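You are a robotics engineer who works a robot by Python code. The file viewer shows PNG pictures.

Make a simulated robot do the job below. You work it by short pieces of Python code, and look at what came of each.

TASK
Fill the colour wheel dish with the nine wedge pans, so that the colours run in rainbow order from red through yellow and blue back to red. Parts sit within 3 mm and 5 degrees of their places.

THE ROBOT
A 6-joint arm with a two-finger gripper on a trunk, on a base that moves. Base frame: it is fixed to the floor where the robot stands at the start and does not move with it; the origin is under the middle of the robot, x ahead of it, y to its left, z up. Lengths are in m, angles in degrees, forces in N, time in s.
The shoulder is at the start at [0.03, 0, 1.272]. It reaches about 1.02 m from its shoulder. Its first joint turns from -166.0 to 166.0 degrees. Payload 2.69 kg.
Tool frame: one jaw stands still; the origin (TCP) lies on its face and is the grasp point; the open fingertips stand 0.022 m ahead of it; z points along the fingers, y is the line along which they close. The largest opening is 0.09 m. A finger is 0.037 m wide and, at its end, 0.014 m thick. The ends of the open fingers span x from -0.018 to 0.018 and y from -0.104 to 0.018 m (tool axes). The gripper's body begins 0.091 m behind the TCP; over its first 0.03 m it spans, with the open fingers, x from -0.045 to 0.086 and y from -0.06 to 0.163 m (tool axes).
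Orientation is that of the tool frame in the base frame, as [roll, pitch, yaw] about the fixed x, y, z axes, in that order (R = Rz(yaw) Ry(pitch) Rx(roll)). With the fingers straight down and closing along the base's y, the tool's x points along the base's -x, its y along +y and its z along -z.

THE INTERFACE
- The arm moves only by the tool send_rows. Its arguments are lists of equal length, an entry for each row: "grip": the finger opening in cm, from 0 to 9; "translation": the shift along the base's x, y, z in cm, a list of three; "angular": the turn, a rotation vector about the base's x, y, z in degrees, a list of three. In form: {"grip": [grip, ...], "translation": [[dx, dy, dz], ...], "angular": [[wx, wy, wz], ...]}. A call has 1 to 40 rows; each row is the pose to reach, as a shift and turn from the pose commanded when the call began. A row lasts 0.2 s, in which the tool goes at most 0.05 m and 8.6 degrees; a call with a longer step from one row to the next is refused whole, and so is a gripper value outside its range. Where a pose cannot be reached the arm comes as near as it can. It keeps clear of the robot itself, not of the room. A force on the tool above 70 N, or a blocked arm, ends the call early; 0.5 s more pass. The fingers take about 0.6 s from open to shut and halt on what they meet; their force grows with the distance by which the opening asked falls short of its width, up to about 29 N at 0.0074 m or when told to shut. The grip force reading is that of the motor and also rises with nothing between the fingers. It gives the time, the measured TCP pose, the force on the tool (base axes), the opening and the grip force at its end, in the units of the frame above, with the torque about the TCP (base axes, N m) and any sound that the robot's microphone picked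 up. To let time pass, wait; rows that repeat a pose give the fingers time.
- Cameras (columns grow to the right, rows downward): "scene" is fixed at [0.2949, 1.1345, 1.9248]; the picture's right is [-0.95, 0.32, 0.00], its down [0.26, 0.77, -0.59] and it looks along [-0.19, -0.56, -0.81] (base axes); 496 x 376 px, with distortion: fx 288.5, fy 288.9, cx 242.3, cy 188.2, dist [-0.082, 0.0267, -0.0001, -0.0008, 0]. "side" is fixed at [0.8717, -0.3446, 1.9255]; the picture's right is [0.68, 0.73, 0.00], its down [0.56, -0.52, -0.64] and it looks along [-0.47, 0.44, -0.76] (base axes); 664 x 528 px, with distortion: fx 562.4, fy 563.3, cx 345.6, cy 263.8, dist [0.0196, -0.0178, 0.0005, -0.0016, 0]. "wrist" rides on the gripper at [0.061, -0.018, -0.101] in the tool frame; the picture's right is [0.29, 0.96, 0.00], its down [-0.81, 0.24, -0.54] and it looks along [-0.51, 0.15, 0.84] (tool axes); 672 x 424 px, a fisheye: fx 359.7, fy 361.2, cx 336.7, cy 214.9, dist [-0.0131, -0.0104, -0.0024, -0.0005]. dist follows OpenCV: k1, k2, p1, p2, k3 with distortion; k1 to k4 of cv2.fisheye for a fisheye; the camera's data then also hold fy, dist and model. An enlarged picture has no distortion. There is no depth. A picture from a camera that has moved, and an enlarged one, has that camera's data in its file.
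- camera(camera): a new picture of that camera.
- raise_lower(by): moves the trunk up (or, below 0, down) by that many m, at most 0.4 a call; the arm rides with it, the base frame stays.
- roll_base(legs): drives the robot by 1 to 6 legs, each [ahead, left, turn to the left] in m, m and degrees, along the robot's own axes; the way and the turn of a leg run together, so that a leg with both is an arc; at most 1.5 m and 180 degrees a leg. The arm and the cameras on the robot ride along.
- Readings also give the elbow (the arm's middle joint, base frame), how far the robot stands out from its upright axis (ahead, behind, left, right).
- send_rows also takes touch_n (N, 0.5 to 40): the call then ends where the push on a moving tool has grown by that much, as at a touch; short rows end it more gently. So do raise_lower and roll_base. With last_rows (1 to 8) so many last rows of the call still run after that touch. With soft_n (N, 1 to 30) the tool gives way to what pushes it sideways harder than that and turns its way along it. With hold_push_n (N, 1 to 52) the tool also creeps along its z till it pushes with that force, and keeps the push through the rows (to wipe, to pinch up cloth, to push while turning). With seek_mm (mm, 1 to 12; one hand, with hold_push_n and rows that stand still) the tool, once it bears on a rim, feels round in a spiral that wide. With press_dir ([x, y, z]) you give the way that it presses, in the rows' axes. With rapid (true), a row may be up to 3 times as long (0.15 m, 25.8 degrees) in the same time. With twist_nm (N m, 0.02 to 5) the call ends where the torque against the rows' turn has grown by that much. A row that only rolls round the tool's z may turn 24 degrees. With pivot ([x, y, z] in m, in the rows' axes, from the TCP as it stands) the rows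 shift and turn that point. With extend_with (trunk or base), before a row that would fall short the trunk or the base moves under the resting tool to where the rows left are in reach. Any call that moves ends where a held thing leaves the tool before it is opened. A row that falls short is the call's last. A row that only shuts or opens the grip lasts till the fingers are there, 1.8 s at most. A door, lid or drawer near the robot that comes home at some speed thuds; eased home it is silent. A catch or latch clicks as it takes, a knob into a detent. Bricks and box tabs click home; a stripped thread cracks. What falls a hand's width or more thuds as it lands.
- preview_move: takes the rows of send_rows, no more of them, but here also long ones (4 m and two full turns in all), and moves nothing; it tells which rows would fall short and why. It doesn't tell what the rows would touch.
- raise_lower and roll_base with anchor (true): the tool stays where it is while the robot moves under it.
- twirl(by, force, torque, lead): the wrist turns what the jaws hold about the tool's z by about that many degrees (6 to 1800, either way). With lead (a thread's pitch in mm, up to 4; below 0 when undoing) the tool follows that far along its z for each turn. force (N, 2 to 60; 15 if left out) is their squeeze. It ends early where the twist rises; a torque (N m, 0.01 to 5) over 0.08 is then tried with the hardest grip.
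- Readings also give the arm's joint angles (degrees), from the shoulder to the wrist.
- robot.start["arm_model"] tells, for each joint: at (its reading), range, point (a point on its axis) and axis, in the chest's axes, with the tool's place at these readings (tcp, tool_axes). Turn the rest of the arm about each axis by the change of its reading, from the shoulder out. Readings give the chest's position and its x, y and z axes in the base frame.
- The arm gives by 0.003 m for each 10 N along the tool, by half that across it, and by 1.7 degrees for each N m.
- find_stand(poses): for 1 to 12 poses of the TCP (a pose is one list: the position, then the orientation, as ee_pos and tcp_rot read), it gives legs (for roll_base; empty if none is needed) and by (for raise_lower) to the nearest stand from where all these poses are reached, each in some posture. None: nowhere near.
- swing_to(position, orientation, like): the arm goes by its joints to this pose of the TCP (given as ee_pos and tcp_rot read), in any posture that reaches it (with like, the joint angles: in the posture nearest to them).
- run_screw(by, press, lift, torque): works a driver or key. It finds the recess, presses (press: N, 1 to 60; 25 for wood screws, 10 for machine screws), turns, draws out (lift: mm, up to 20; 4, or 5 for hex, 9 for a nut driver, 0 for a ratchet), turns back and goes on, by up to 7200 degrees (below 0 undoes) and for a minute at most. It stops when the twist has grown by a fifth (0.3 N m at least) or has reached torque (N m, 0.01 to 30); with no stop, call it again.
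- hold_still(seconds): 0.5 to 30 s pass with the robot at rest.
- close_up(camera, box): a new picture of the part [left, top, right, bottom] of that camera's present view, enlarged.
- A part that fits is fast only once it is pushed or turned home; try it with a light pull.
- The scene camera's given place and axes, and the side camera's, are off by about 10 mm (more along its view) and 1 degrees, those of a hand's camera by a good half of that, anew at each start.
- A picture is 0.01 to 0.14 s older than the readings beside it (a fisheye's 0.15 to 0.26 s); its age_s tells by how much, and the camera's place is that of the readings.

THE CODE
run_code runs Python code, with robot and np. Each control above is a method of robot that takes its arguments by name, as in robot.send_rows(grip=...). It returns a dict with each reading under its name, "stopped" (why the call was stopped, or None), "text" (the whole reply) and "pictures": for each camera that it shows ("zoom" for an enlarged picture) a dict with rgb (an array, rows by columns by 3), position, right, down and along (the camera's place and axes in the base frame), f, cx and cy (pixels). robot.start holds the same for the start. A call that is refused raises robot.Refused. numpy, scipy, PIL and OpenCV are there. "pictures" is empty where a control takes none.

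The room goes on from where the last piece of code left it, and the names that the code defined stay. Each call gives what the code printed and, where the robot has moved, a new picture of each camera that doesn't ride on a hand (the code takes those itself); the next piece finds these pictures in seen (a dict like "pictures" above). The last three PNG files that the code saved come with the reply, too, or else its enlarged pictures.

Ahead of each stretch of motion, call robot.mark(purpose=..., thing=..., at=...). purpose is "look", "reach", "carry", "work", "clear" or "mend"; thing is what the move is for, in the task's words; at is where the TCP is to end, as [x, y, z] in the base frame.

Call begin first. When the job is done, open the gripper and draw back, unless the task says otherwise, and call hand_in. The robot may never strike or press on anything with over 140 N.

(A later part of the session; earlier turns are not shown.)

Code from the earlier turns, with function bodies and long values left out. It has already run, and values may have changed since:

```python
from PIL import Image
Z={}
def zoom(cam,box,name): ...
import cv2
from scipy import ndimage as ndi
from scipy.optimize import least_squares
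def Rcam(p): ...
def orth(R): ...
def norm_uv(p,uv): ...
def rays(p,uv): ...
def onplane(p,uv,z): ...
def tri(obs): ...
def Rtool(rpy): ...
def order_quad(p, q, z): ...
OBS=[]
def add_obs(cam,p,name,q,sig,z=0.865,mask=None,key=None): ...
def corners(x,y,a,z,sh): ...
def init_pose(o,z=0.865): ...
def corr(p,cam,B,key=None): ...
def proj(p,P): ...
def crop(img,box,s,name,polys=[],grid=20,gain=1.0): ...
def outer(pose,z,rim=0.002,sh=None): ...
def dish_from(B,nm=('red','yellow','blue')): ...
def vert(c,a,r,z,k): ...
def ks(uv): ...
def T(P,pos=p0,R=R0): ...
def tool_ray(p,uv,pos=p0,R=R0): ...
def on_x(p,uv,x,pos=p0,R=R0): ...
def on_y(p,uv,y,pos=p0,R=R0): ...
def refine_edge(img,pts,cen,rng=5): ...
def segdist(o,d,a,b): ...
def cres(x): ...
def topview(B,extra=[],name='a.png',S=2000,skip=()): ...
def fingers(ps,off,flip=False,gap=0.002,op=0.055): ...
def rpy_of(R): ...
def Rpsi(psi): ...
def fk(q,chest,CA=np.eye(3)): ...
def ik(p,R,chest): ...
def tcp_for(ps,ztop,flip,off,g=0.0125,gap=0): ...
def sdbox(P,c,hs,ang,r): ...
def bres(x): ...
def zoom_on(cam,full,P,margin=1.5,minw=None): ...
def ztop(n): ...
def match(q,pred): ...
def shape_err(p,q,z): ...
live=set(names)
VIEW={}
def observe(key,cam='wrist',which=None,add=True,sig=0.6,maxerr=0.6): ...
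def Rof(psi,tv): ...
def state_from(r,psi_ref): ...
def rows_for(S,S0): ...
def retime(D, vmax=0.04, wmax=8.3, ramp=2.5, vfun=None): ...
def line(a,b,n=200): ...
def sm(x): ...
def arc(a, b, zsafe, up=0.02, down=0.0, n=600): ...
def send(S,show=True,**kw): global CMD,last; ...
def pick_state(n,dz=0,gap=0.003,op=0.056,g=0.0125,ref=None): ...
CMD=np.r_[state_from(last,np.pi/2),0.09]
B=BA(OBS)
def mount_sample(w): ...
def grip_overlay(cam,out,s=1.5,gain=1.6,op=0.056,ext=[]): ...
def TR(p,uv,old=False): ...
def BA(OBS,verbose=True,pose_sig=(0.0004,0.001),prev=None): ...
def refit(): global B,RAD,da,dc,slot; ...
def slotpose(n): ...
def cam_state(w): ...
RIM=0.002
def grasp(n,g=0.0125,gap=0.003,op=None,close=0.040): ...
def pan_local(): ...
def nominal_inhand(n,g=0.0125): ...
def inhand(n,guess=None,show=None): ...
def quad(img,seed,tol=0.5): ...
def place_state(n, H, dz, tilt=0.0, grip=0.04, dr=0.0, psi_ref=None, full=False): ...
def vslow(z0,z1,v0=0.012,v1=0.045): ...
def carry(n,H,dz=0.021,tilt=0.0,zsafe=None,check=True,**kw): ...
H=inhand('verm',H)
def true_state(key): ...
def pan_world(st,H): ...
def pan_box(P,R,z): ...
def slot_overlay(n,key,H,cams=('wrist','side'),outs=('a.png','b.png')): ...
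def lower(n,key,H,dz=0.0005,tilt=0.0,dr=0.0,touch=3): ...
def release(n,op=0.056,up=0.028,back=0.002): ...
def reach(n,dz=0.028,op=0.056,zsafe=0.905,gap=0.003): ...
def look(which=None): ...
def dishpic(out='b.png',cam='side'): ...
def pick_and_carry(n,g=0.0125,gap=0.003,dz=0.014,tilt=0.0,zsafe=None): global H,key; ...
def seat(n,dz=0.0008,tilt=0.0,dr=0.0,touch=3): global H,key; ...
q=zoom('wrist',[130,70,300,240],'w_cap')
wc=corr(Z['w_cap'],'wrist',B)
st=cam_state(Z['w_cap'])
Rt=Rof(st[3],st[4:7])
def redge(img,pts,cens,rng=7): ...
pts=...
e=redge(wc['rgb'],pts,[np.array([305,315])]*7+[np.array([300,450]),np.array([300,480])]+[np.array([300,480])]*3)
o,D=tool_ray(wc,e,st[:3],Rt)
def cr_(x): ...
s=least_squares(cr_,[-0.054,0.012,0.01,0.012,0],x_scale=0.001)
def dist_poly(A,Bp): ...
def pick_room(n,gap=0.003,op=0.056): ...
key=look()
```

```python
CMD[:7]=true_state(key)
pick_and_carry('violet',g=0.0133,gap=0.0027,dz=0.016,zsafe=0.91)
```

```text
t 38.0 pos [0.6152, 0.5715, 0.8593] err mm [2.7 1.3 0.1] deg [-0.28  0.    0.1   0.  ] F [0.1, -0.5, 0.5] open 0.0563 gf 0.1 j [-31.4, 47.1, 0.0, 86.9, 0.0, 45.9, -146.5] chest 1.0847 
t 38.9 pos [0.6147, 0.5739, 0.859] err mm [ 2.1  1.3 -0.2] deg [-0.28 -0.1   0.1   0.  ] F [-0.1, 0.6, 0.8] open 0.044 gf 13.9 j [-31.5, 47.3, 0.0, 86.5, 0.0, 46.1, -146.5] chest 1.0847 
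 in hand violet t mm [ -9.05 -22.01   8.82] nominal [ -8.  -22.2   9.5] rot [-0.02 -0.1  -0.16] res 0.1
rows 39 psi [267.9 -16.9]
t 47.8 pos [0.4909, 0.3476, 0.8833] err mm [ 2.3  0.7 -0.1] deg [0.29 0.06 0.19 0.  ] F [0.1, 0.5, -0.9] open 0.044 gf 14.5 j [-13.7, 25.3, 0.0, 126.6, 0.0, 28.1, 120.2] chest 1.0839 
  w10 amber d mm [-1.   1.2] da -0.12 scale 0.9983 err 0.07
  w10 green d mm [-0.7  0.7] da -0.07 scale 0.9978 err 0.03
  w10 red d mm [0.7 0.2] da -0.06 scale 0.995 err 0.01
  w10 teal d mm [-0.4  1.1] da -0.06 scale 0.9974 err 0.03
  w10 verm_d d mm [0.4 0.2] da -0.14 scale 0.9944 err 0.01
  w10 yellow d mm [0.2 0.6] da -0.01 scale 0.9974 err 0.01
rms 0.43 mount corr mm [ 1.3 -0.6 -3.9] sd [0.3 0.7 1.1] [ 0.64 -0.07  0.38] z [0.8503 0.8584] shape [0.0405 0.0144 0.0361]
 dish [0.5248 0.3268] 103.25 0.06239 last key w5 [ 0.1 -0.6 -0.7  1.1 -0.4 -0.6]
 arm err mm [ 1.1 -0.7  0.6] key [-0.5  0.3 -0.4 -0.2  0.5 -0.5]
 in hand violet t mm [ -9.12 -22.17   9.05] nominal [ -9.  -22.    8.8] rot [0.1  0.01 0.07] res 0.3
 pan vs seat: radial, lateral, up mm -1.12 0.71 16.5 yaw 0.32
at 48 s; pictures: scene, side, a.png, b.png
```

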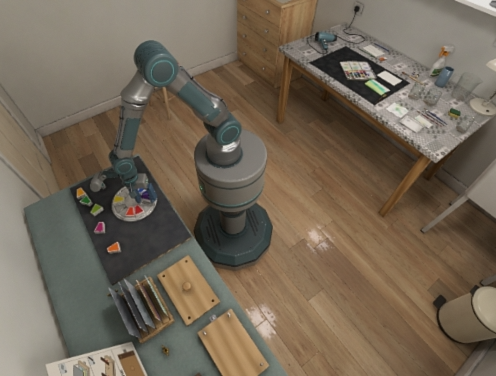

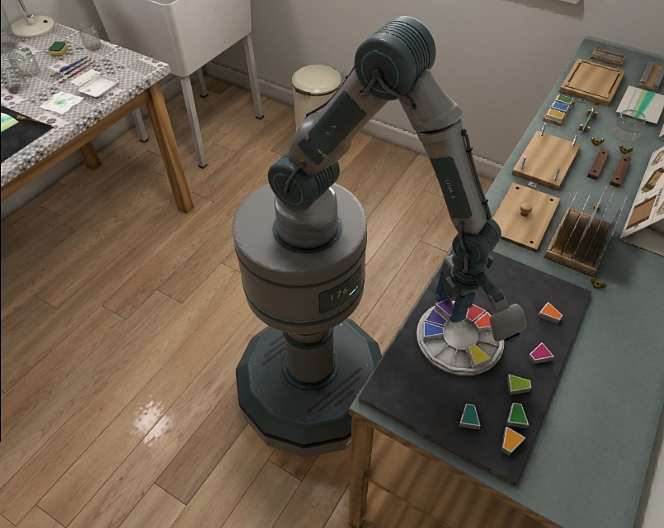

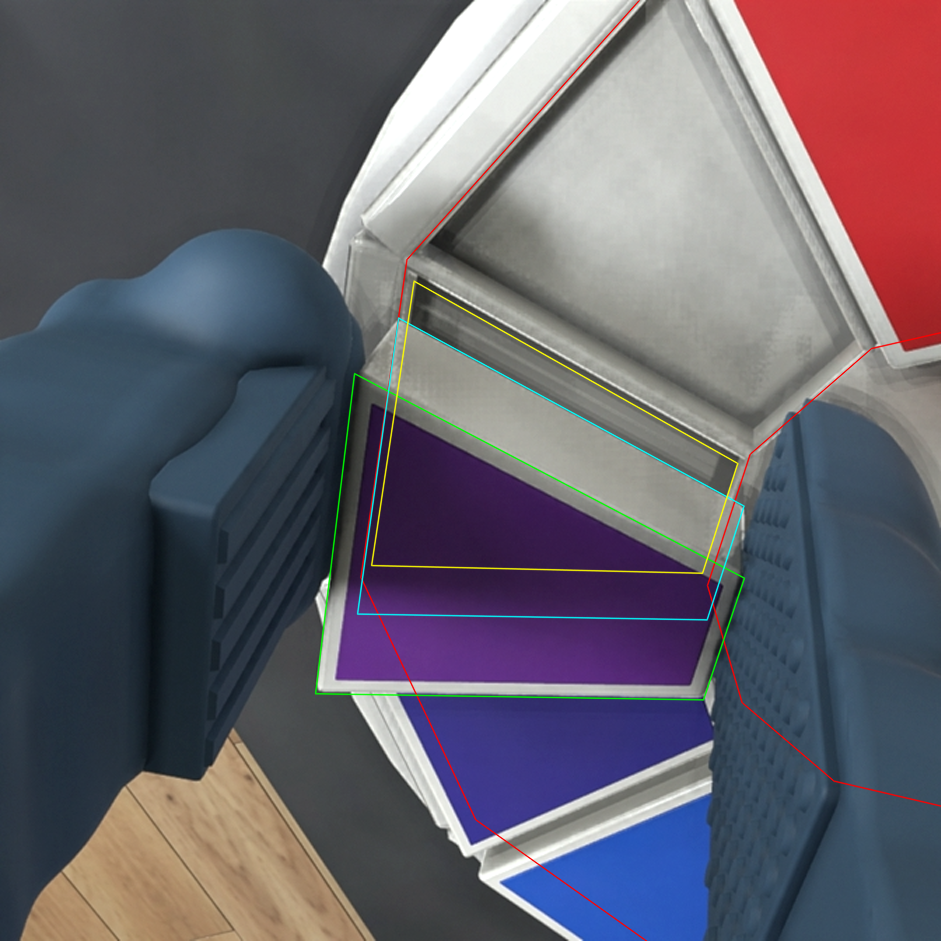

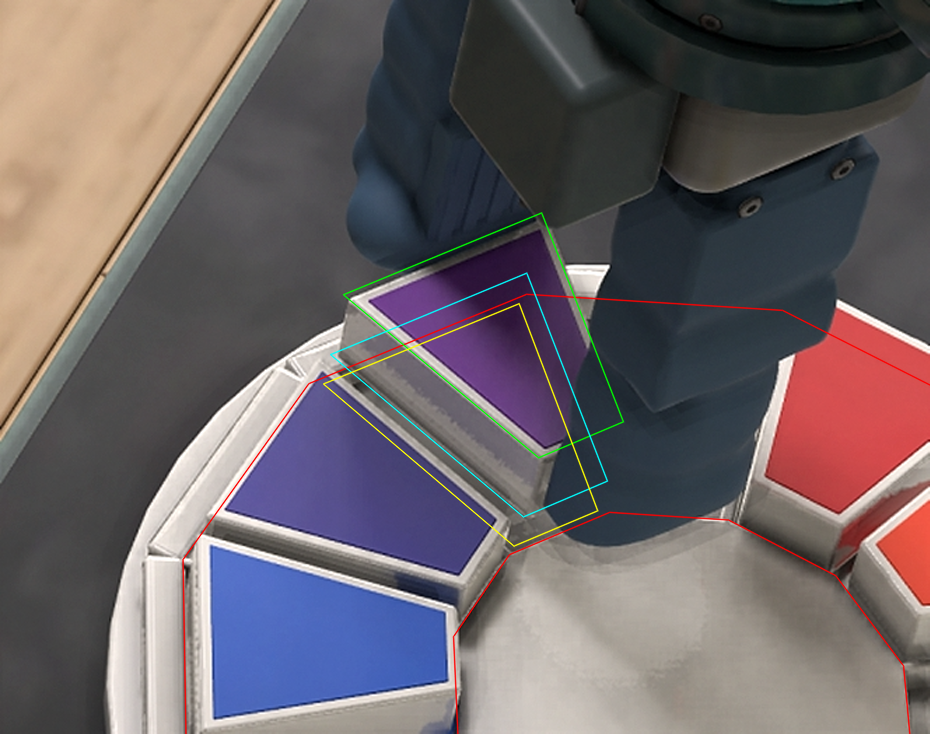

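```python
r=seat('violet',dz=0.0012)
```

```text
STOPPED stopped in row 6: the force on the tool changed by as much as was asked; the commanded pose now lies on the row's line, as far along as the tool got
t 49.5 pos [0.4899, 0.349, 0.8714] err mm [0. 0. 0.] deg [0. 0. 0. 0.] F [-1.6, -1.1, -0.7] open 0.044 gf 14.6 j [-14.0, 26.8, 0.0, 126.9, -0.1, 26.4, 121.0] chest 1.0839 
 vs goal mm [-0.   0.9  2.1]
  w11 amber d mm [-2.   1.4] da -0.16 scale 0.9973 err 0.12
  w11 red d mm [-0.3  0.3] da -0.04 scale 0.9966 err 0.01
  w11 teal d mm [-1.4  1.3] da -0.04 scale 0.9951 err 0.03
  w11 verm_d d mm [-0.5  0.3] da -0.09 scale 0.9955 err 0.01
  w11 yellow d mm [-0.7  0.6] da 0.0 scale 0.9977 err 0.03
rms 0.43 mount corr mm [ 1.3 -0.6 -3.9] sd [0.3 0.7 1.1] [ 0.63 -0.06  0.37] z [0.8502 0.8584] shape [0.0405 0.0144 0.0361]
 dish [0.5247 0.3268] 103.26 0.0624 last key w5 [ 0.1 -0.6 -0.7  1.2 -0.4 -0.6]
 arm err mm [ 0.2 -0.1  0.4] key [ 0.2  0.2 -0.3 -0.8  0.6 -0.1]
 in hand violet t mm [ -9.17 -22.15   9.06] nominal [ -9.1 -22.2   9.1] rot [ 0.09 -0.13  0.04] res 0.3
 pan vs seat: radial, lateral, up mm -0.01 -0.79 3.8 yaw -0.16
at 50 s; pictures: scene, side, a.png, b.png
```

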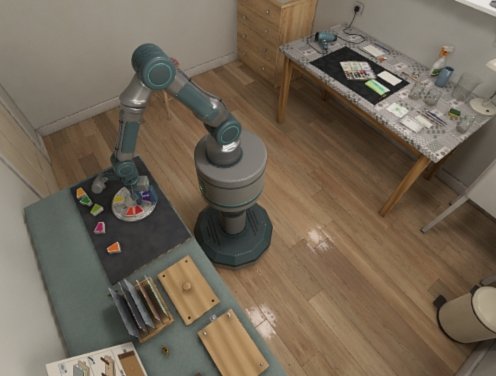

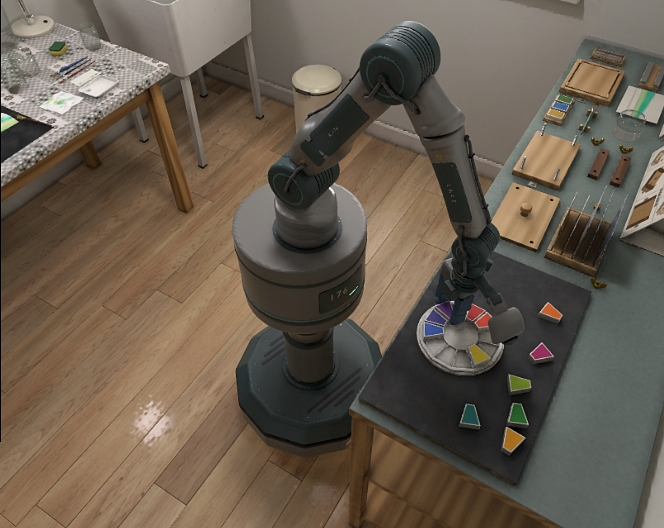

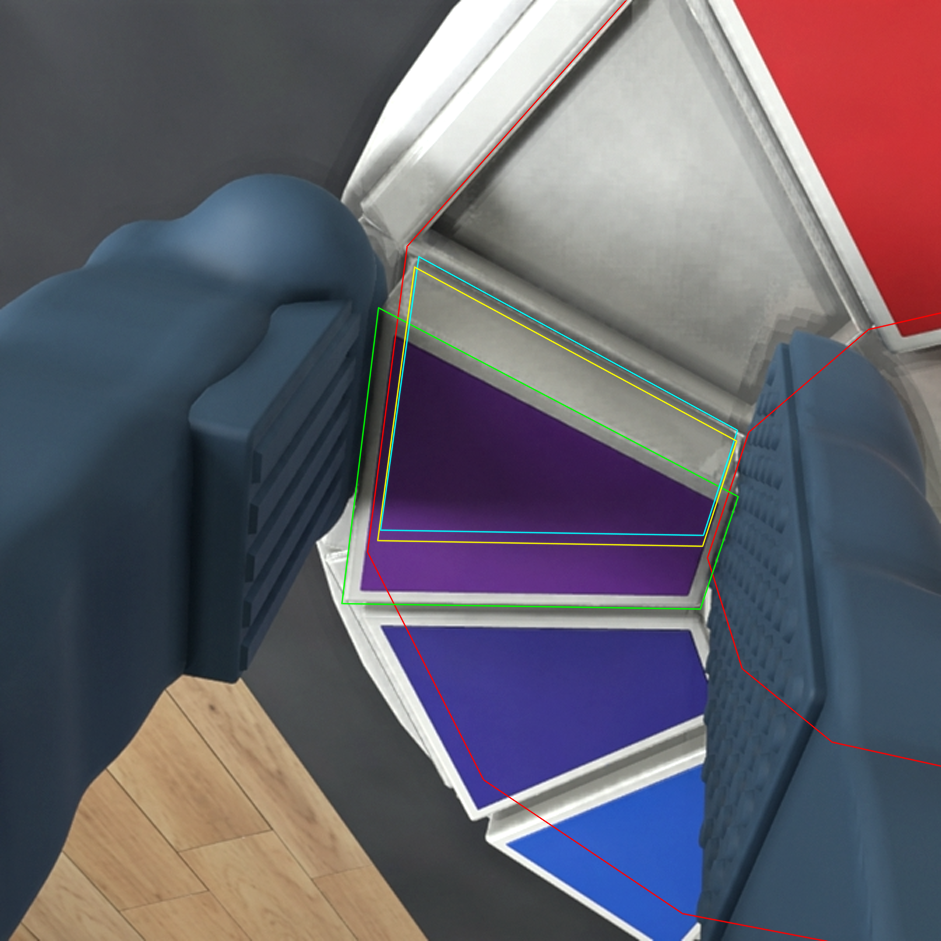

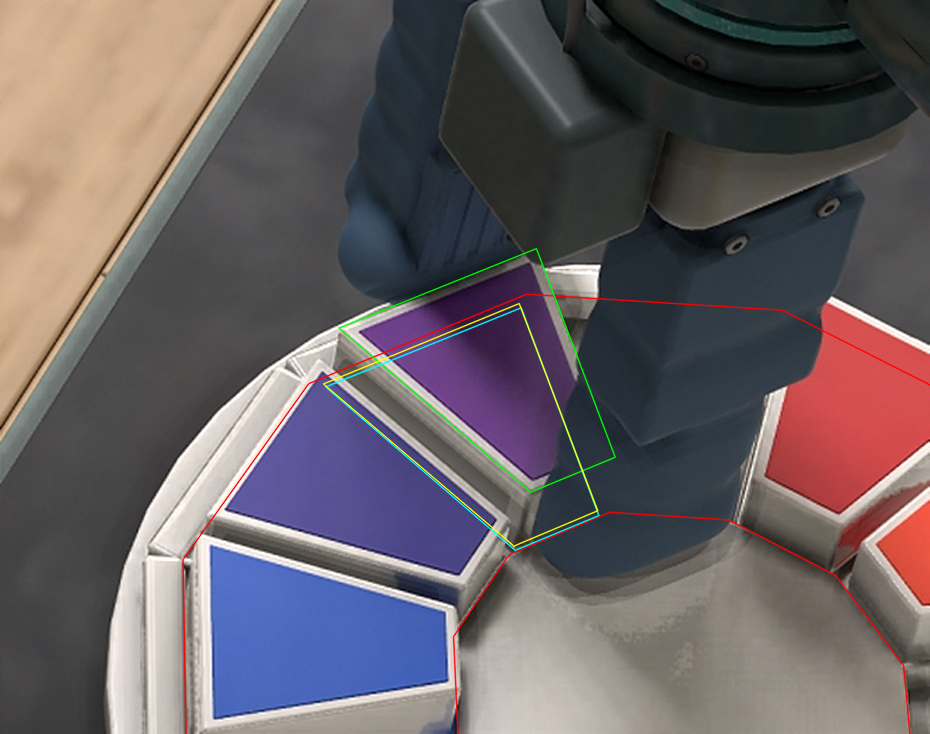

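```python
r=seat('violet',dz=0.0012,touch=4)
```

```text
t 50.4 pos [0.4882, 0.3473, 0.8683] err mm [-0.6  0.2 -0.3] deg [-0.32 -0.07  0.12  0.  ] F [0.3, -0.4, -0.8] open 0.044 gf 14.3 j [-13.9, 27.1, 0.0, 127.1, 0.0, 25.9, 120.9] chest 1.0838 
 vs goal mm [-0.6  0.7 -0.5]
  w12 amber d mm [-3.6  2.9] da 0.05 scale 0.9948 err 0.07
  w12 red d mm [-0.9  0.7] da 0.04 scale 0.9829 err 0.01
  w12 teal d mm [-2.6  3.2] da 0.02 scale 0.9919 err 0.07
  w12 verm_d d mm [-1.4  0.7] da 0.02 scale 0.9827 err 0.01
  w12 yellow d mm [-2.  2.] da 0.01 scale 0.9869 err 0.03
rms 0.45 mount corr mm [ 1.3 -0.5 -3.9] sd [0.3 0.7 1.1] [ 0.64 -0.07  0.35] z [0.85   0.8582] shape [0.0405 0.0144 0.0361]
 dish [0.5247 0.3268] 103.28 0.0624 last key w5 [ 0.  -0.6 -0.5  1.1 -0.3 -0.7]
 arm err mm [-0.2  0.5  1.3] key [ 0.6  1.2 -1.4  0.7 -1.3 -0.1]
 in hand violet t mm [ -9.18 -22.06   8.94] nominal [ -9.2 -22.1   9.1] rot [ 0.    0.01 -0.02] res 0.3
 pan vs seat: radial, lateral, up mm 0.17 -0.47 2.86 yaw -0.17
at 50 s; pictures: scene, side, a.png, b.png
```

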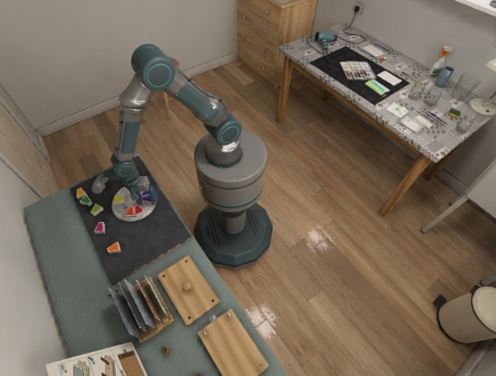

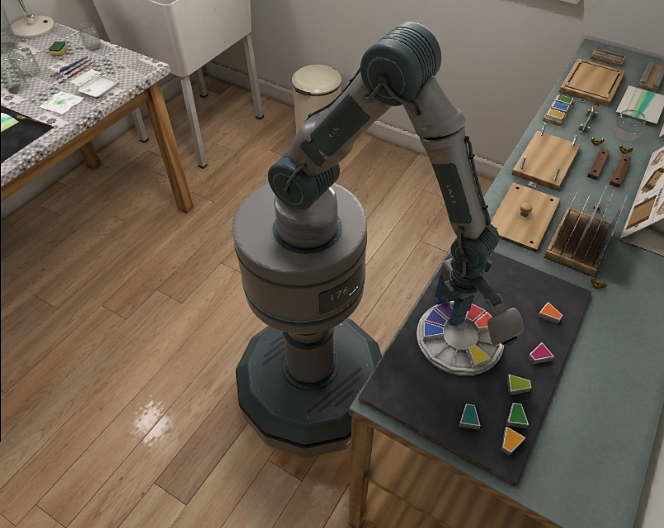

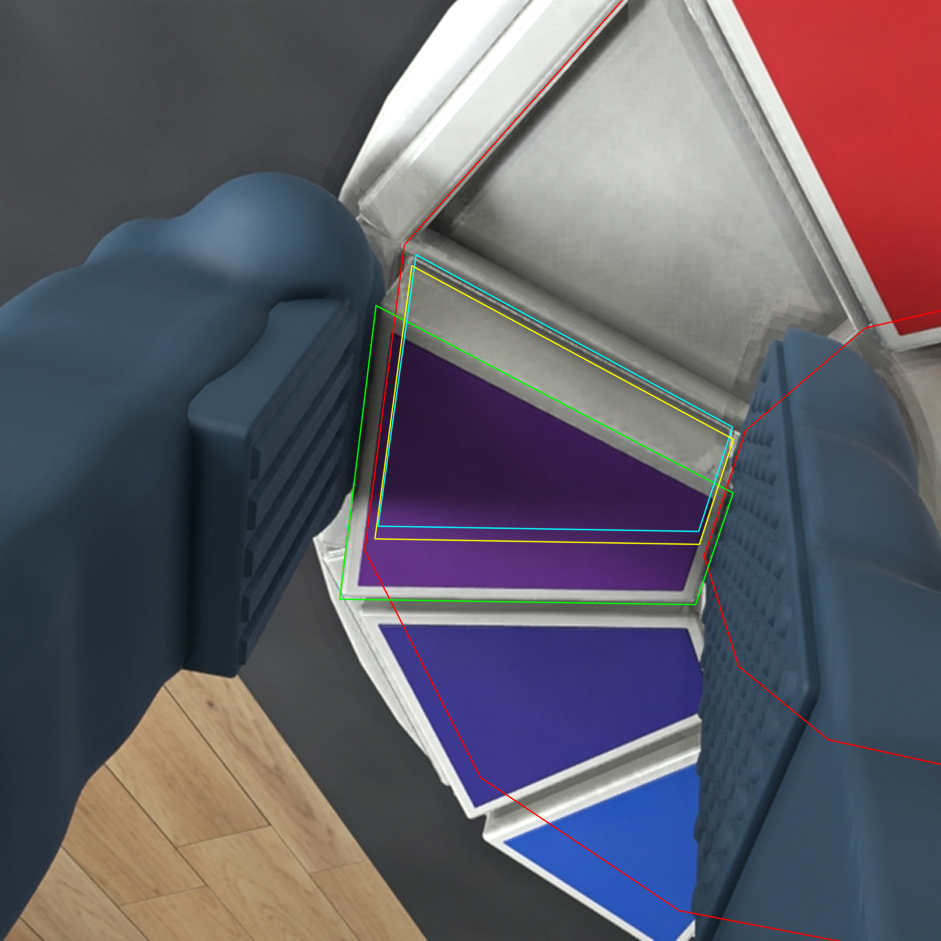

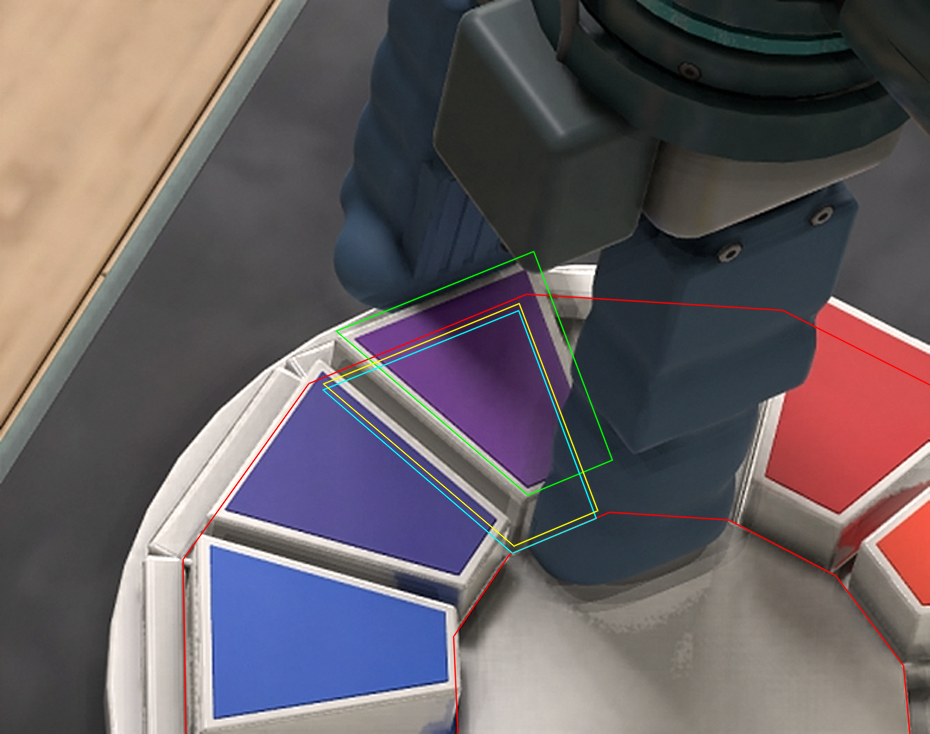

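```python
CMD[:7]=true_state(key)
release('violet'); reach('lime',dz=0.028); key=look(); observe('s3',cam='side',which=['violet_d','indigo_d','verm_d','red','yellow','blue'],add=False)
Image.fromarray(VIEW[key]['rgb']).save('a.png'); dishpic()
```

```text
t 52.6 pos [0.4902, 0.3476, 0.8968] err mm [-0.4  0.6 -1.1] deg [-0.14 -0.17  0.13  0.  ] F [0.0, -0.4, 0.4] open 0.0561 gf 0.1 j [-13.9, 23.6, 0.0, 126.3, -0.1, 30.2, 121.0] chest 1.0839 
rows 10 psi [-17.   43.8]
t 55.1 pos [0.7034, 0.347, 0.8865] err mm [ 0.5  0.3 -1. ] deg [ 0.03  0.14 -0.14  0.  ] F [0.6, 0.3, 0.5] open 0.0561 gf 0.1 j [-9.2, 45.4, 0.0, 85.2, 0.1, 49.1, 55.2] chest 1.0842 
  w13 amber d mm [-1.4  1. ] da -0.3 scale 0.9914 err 0.14
  w13 green d mm [-0.9  0.5] da -0.2 scale 0.9934 err 0.14
  w13 lime d mm [-0.5  0.1] da -0.24 scale 0.9914 err 0.06
rms 0.47 mount corr mm [ 1.3 -0.4 -3.9] sd [0.2 0.7 1.1] [ 0.65 -0.08  0.35] z [0.8499 0.8581] shape [0.0405 0.0144 0.0361]
 dish [0.5247 0.3267] 103.27 0.06238 last key w5 [ 0.  -0.6 -0.5  1.1 -0.3 -0.6]
 arm err mm [ 0.2  0.3 -0.7] key [ 0.3  0.5 -0.9  0.2 -0.2 -2.2]
  s3 violet_d d mm [-0.3  0.2] da -0.26 scale 1.0016 err 0.03
  s3 indigo_d d mm [-0.2 -0.3] da -0.08 scale 1.0007 err 0.03
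  s3 verm_d d mm [ 0.1 -0.2] da -0.01 scale 1.0005 err 0.05
  s3 red d mm [ 0.  -0.1] da 0.01 scale 1.0016 err 0.05
  s3 yellow d mm [-0.1  0. ] da -0.03 scale 1.0008 err 0.06
  s3 blue d mm [-0.  0.] da 0.05 scale 1.0016 err 0.04
at 55 s; pictures: scene, side, a.png, b.png
```

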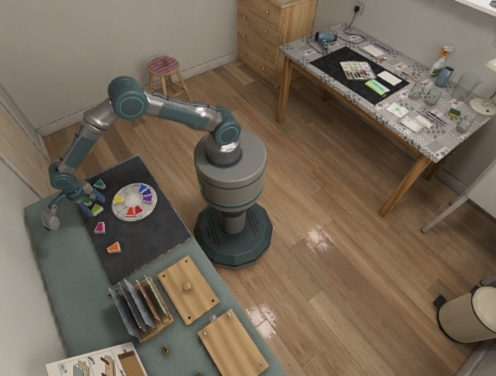

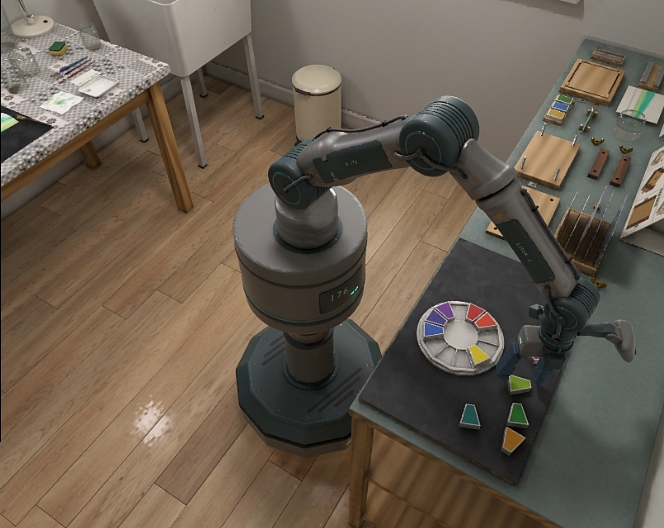

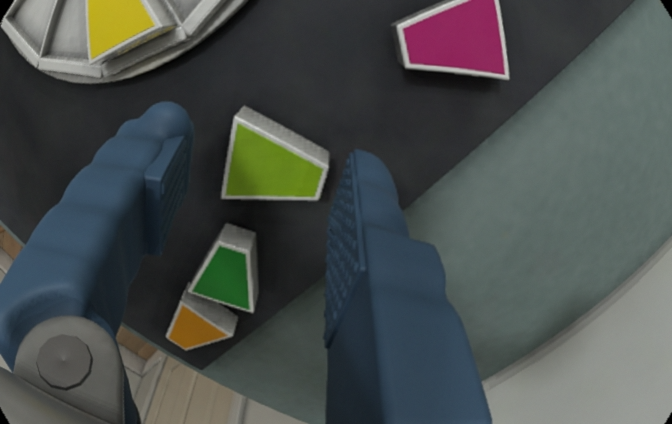

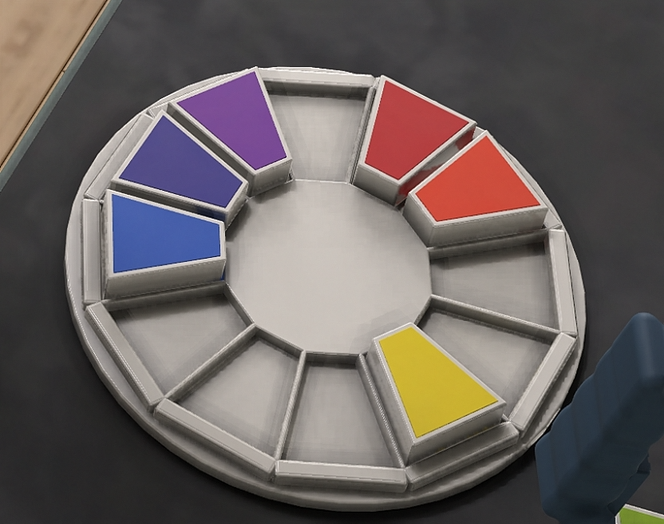

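```python
BA.__defaults__=(True,(0.0007,0.002),None); refit()
CMD[:7]=true_state(key)
pick_and_carry('lime',g=0.0133,gap=0.003,dz=0.014)
```

```text
rms 0.43 mount corr mm [ 1.2 -0.4 -3.8] sd [0.3 0.7 1.1] [ 0.66 -0.08  0.32] z [0.8498 0.858 ] shape [0.0405 0.0144 0.0361]
 dish [0.5246 0.3267] 103.29 0.06239 last key w5 [ 0.  -0.5 -0.6  1.8 -0.7 -1.3]
t 56.7 pos [0.7035, 0.3466, 0.8573] err mm [ 0.7 -0.1 -1.2] deg [-0.06  0.21 -0.22  0.  ] F [0.2, -0.1, 0.5] open 0.0561 gf 0.0 j [-9.2, 47.9, 0.0, 85.6, 0.1, 46.1, 55.3] chest 1.0841 
t 57.6 pos [0.7019, 0.3451, 0.8586] err mm [1.  0.3 0.1] deg [-0.06 -0.28  0.01  0.  ] F [0.1, 0.4, 1.5] open 0.0439 gf 14.0 j [-9.1, 47.8, 0.0, 85.7, -0.4, 46.4, 55.6] chest 1.0842 
 in hand lime t mm [ -8.32 -22.11   7.77] nominal [ -8.  -22.2   9.5] rot [-0.24  0.   -0.  ] res 0.5
rows 15 psi [ 43.8 133.3]
t 61.0 pos [0.545, 0.2912, 0.8793] err mm [-1.2 -0.5 -0.5] deg [-0.59  0.23  0.34  0.  ] F [0.3, 0.2, -0.5] open 0.0439 gf 13.9 j [-5.3, 29.7, 0.0, 118.5, 0.4, 31.9, -37.8] chest 1.0836 
  w14 blue d mm [ 0.1 -0.3] da -0.08 scale 0.9821 err 0.03
  w14 indigo_d d mm [ 0.2 -1. ] da -0.09 scale 0.9805 err 0.02
  w14 magenta d mm [-3.3 -2.5] da 0.06 scale 0.9833 err 0.03
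  w14 red d mm [-0.4 -2.3] da -0.0 scale 0.9805 err 0.03
  w14 teal d mm [-2.4  1. ] da 0.07 scale 0.9898 err 0.08
  w14 violet_d d mm [ 0.1 -1.2] da -0.27 scale 0.9807 err 0.07
rms 0.44 mount corr mm [ 1.3 -0.6 -3.9] sd [0.3 0.7 1.1] [ 0.64 -0.06  0.33] z [0.8497 0.8579] shape [0.0405 0.0144 0.0361]
 dish [0.5246 0.3268] 103.28 0.06241 last key w5 [ 0.1 -0.5 -0.3  2.2 -0.9 -1.2]
 arm err mm [ 0.8 -0.7  1.4] key [-0.8  0.7 -1.7 -1.5  1.7  0.9]
 in hand lime t mm [ -8.34 -22.18   7.77] nominal [ -8.3 -22.1   7.8] rot [0.08 0.09 0.02] res 0.4
 pan vs seat: radial, lateral, up mm 1.2 -0.08 15.38 yaw -0.48
at 61 s; pictures: scene, side, a.png, b.png
```

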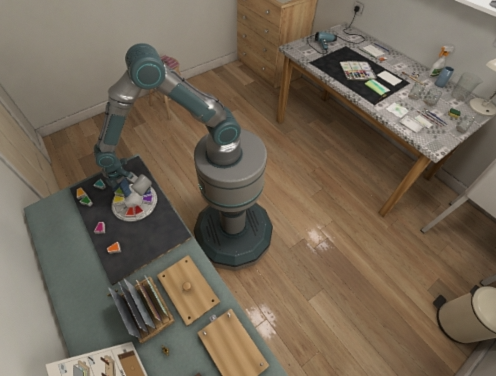

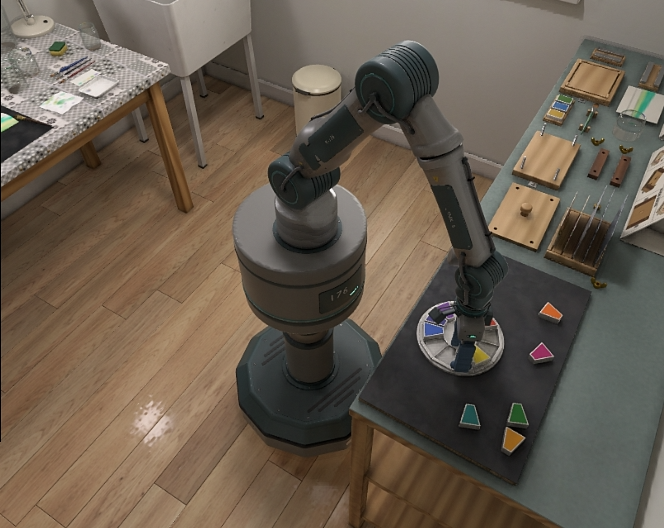

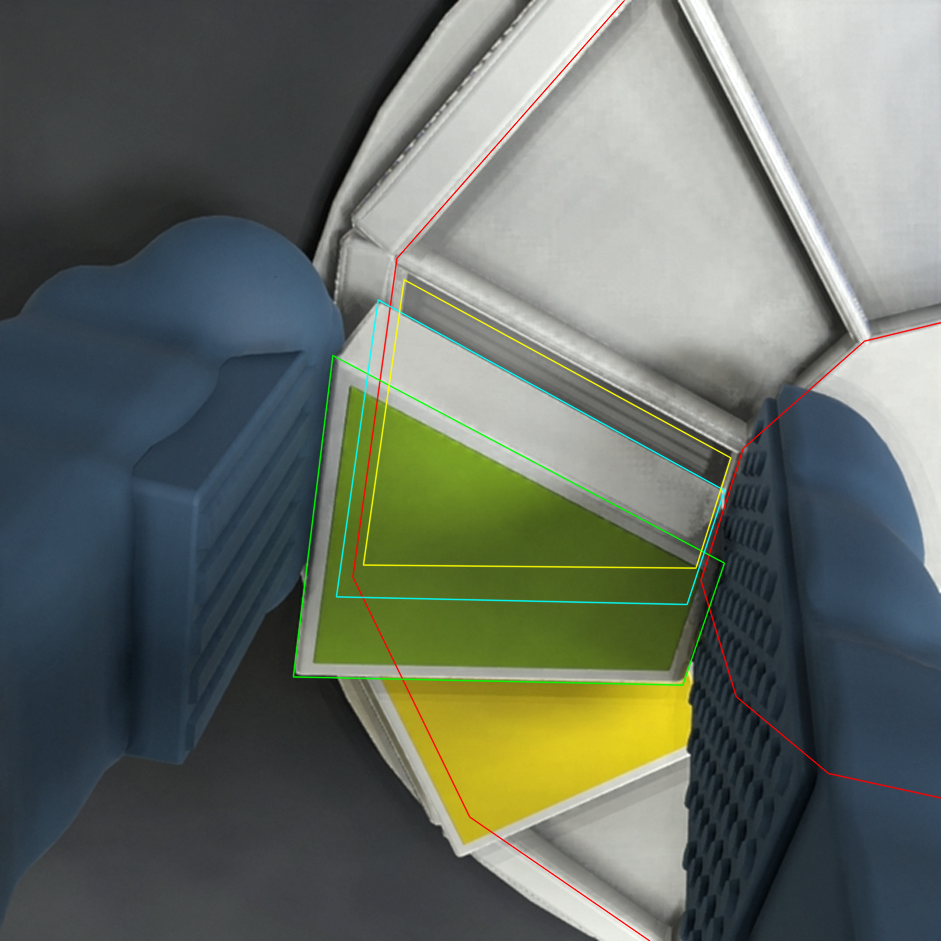

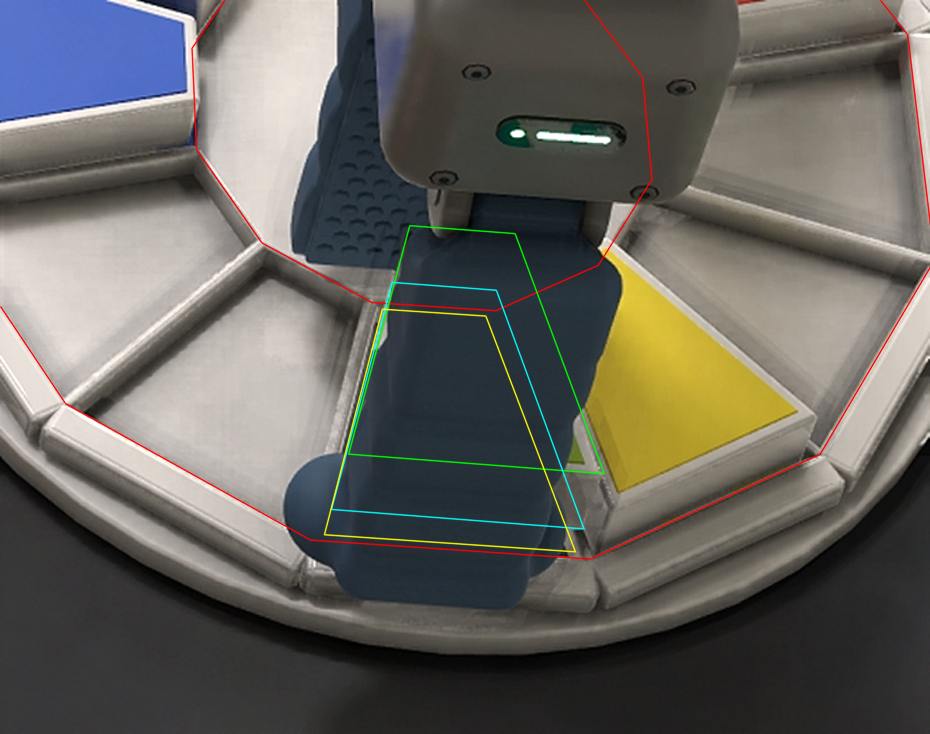

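```python
r=seat('lime',dz=0.002,touch=4)
```

```text
STOPPED stopped in row 6: the force on the tool changed by as much as was asked; the commanded pose now lies on the row's line, as far along as the tool got
t 62.9 pos [0.5458, 0.2913, 0.867] err mm [0. 0. 0.] deg [0. 0. 0. 0.] F [-0.8, 0.0, 1.5] open 0.0439 gf 14.4 j [-5.6, 30.9, 0.0, 119.1, -0.2, 29.5, -37.8] chest 1.0836 
 vs goal mm [-1.1 -0.8  0.6]
  w15 blue d mm [-0.6 -0.7] da -0.11 scale 1.004 err 0.03
  w15 indigo_d d mm [-0.6 -0.7] da -0.1 scale 1.0022 err 0.01
  w15 magenta d mm [ 0.2 -0.4] da -0.03 scale 1.0045 err 0.03
  w15 red d mm [-0.4 -0.4] da -0.06 scale 1.0038 err 0.04
  w15 teal d mm [ 0.4 -1.3] da 0.02 scale 1.0085 err 0.06
  w15 violet_d d mm [-0.6 -0.5] da -0.03 scale 1.0044 err 0.04
  w15 yellow d mm [-0.2 -0.6] da -0.17 scale 1.0027 err 0.17
rms 0.47 mount corr mm [ 1.2 -0.6 -3.9] sd [0.3 0.7 1.1] [ 0.64 -0.05  0.32] z [0.8498 0.8579] shape [0.0405 0.0144 0.0361]
 dish [0.5245 0.3267] 103.3 0.0624 last key w5 [ 0.1 -0.5 -0.4  2.3 -0.8 -1.2]
 arm err mm [ 0.4  0.8 -0.5] key [-0.1  0.4  0.9 -0.9  1.2 -0.1]
 in hand lime t mm [ -8.44 -22.15   7.75] nominal [ -8.3 -22.2   7.8] rot [ 0.02 -0.   -0.  ] res 0.3
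 pan vs seat: radial, lateral, up mm -0.48 -0.25 2.13 yaw 0.24
at 63 s; pictures: scene, side, a.png, b.png
```

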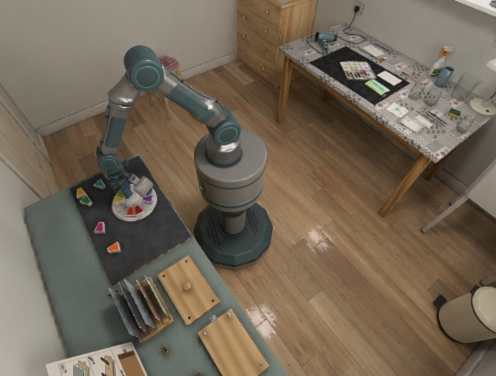

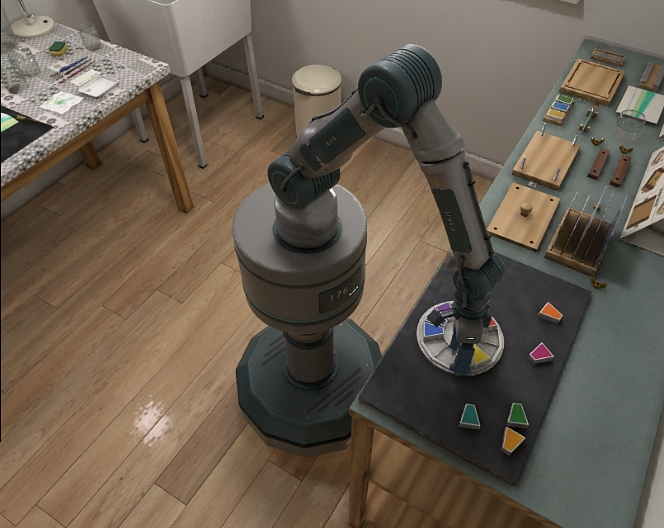

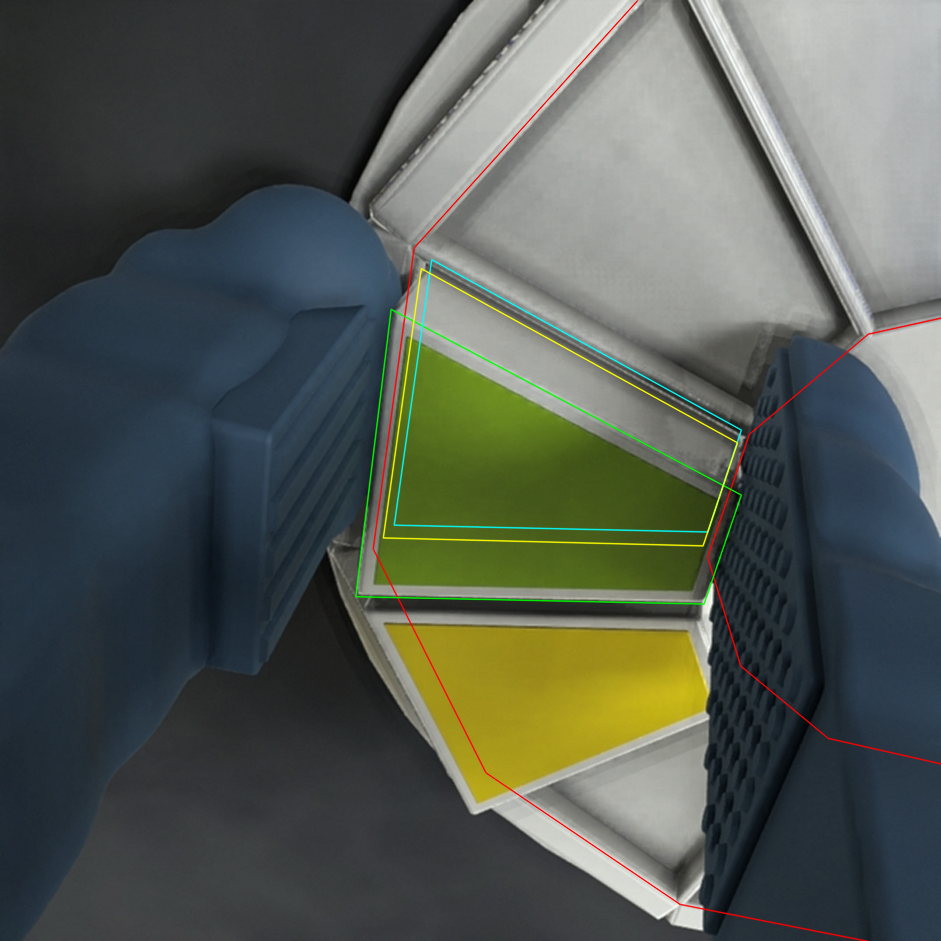

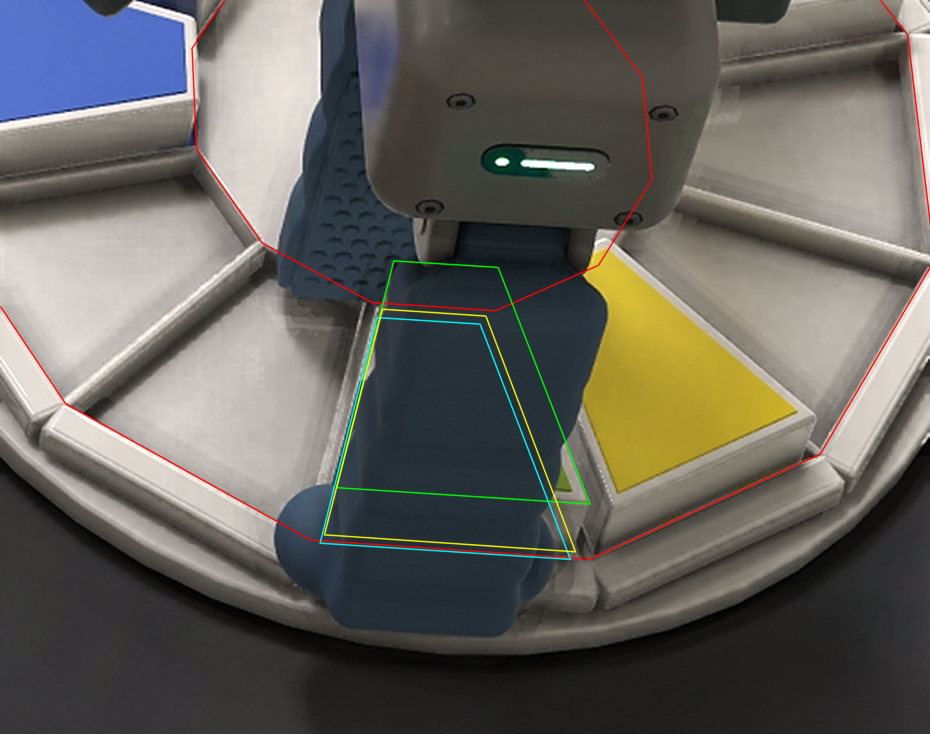

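```python
OBS[:]=[o for o in OBS if not(o['key']=='w15' and o['name']=='yellow')]; observe.__defaults__=('wrist',None,True,0.6,0.13)
CMD[:7]=true_state(key)
release('lime'); reach('teal',dz=0.028); key=look(); observe('s4',cam='side',which=['lime_d','red','yellow','blue'],add=False)
Image.fromarray(VIEW[key]['rgb']).save('a.png'); dishpic(); dishpic('c.png','scene')
```

```text
t 65.4 pos [0.5449, 0.2943, 0.8959] err mm [0.9 1.1 0.2] deg [ 0.05 -0.07 -0.01  0.  ] F [-0.2, -0.5, -0.2] open 0.0559 gf 0.2 j [-5.8, 27.6, 0.0, 118.8, -0.3, 33.3, -37.6] chest 1.0836 
rows 6 psi [133.6 128.5]
t 67.0 pos [0.6551, 0.2158, 0.8869] err mm [ 0.9  1.  -0.4] deg [-0.12  0.05 -0.22  0.  ] F [-0.1, 0.9, -0.3] open 0.0559 gf 0.1 j [3.3, 39.1, 0.0, 97.8, 0.2, 42.6, -41.9] chest 1.0836 
  w16 green d mm [-0.2 -0.8] da 0.09 scale 0.9938 err 0.09
  w16 lime_d d mm [ 1.2 -1.9] da 0.22 scale 0.9864 err 0.03
  w16 orange d mm [ 0.7 -4. ] da 0.2 scale 0.9864 err 0.12
  w16 red d mm [ 2.1 -3. ] da 0.05 scale 0.9893 err 0.09
  w16 teal d mm [ 0.2 -0.3] da 0.0 scale 0.9901 err 0.02
  w16 verm_d d mm [ 1.7 -3.1] da -0.04 scale 0.9879 err 0.1
  w16 yellow d mm [ 1.  -1.8] da 0.07 scale 0.9868 err 0.1
rms 0.46 mount corr mm [ 1.2 -0.6 -3.9] sd [0.3 0.7 1.1] [ 0.64 -0.03  0.32] z [0.8496 0.8578] shape [0.0405 0.0144 0.0361]
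 dish [0.5245 0.3267] 103.3 0.06241 last key w5 [ 0.1 -0.5 -0.3  2.3 -1.  -1.2]
 arm err mm [-0.3 -0.1  0.6] key [ 0.   0.6 -1.1  1.2  2.6  0.9]
  s4 blue d mm [-0.  0.] da 0.04 scale 1.0015 err 0.04
at 67 s; pictures: scene, side, a.png, b.png, c.png
```

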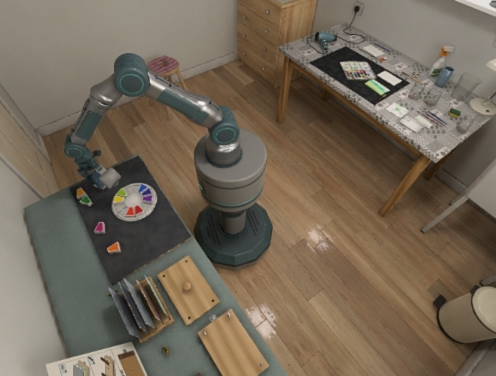

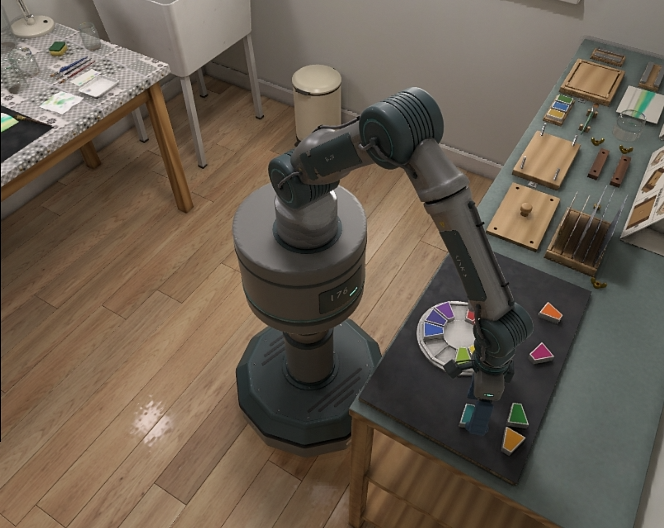

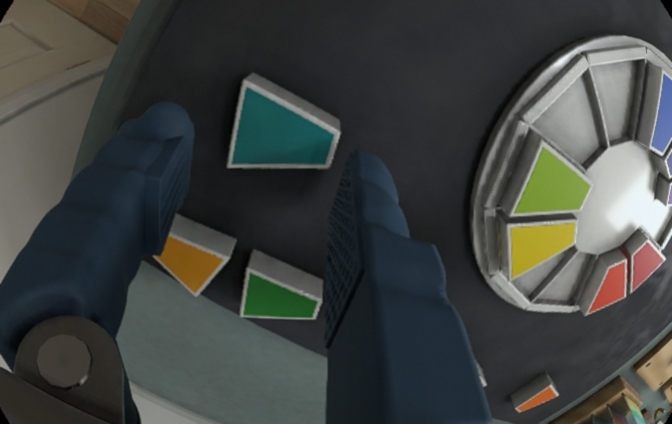

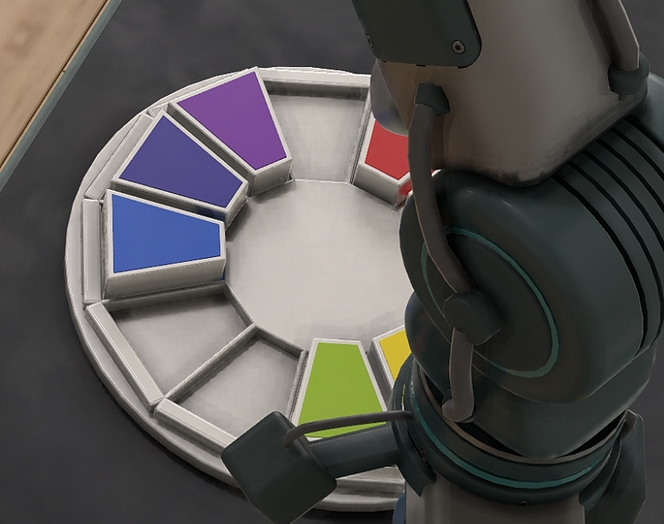

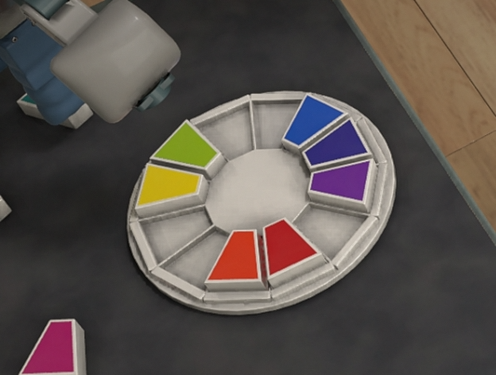

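```python
CMD[:7]=true_state(key)
pick_and_carry('teal',g=0.0130,gap=0.003,dz=0.014)
```

```text
t 68.6 pos [0.6548, 0.215, 0.8579] err mm [ 0.6  0.2 -0.7] deg [-0.12  0.03 -0.36  0.  ] F [0.1, -0.1, 0.2] open 0.0559 gf 0.0 j [3.2, 41.8, 0.0, 98.3, 0.1, 39.4, -41.9] chest 1.0839 
t 70.2 pos [0.6553, 0.214, 0.8594] err mm [-0.6  1.3  0.8] deg [-0.02  0.2  -0.09  0.  ] F [0.5, -0.4, -0.1] open 0.0441 gf 14.0 j [3.3, 42.0, 0.0, 97.8, 0.2, 39.8, -42.0] chest 1.0839 
 in hand teal t mm [  8.44 -22.09   7.71] nominal [  8.  -22.2   9.5] rot [ 0.2   0.22 -0.15] res 0.2
rows 11 psi [128.5  73.1]
t 72.9 pos [0.5219, 0.2858, 0.8785] err mm [ 0.8  0.2 -1. ] deg [-0.05 -0.57  0.17  0.  ] F [-0.2, -0.9, -0.7] open 0.0441 gf 14.1 j [-5.4, 27.6, 0.0, 123.2, -1.2, 29.2, 23.3] chest 1.0847 
  w17 blue d mm [-1.1 -0.3] da -0.5 scale 1.0023 err 0.02
  w17 red d mm [-0.1 -0.3] da -0.36 scale 1.0015 err 0.07
  w17 verm_d d mm [-0.  -0.5] da -0.39 scale 1.0039 err 0.11
rms 0.49 mount corr mm [ 1.1 -0.6 -3.9] sd [0.2 0.7 1.1] [ 0.65 -0.01  0.29] z [0.8496 0.8578] shape [0.0405 0.0144 0.0361]
 dish [0.5244 0.3267] 103.31 0.06241 last key w5 [ 0.1 -0.5 -0.3  2.1 -1.2 -0.9]
 arm err mm [ 0.5  0.8 -0.9] key [ 0.   0.9  0.8  2.1  4.7 -6.6]
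 in hand teal t mm [  8.34 -22.03   7.69] nominal [  8.4 -22.1   7.7] rot [ 0.03 -0.05 -0.04] res 0.3
 pan vs seat: radial, lateral, up mm -0.83 0.53 13.28 yaw 0.45
at 73 s; pictures: scene, side, a.png, b.png
```

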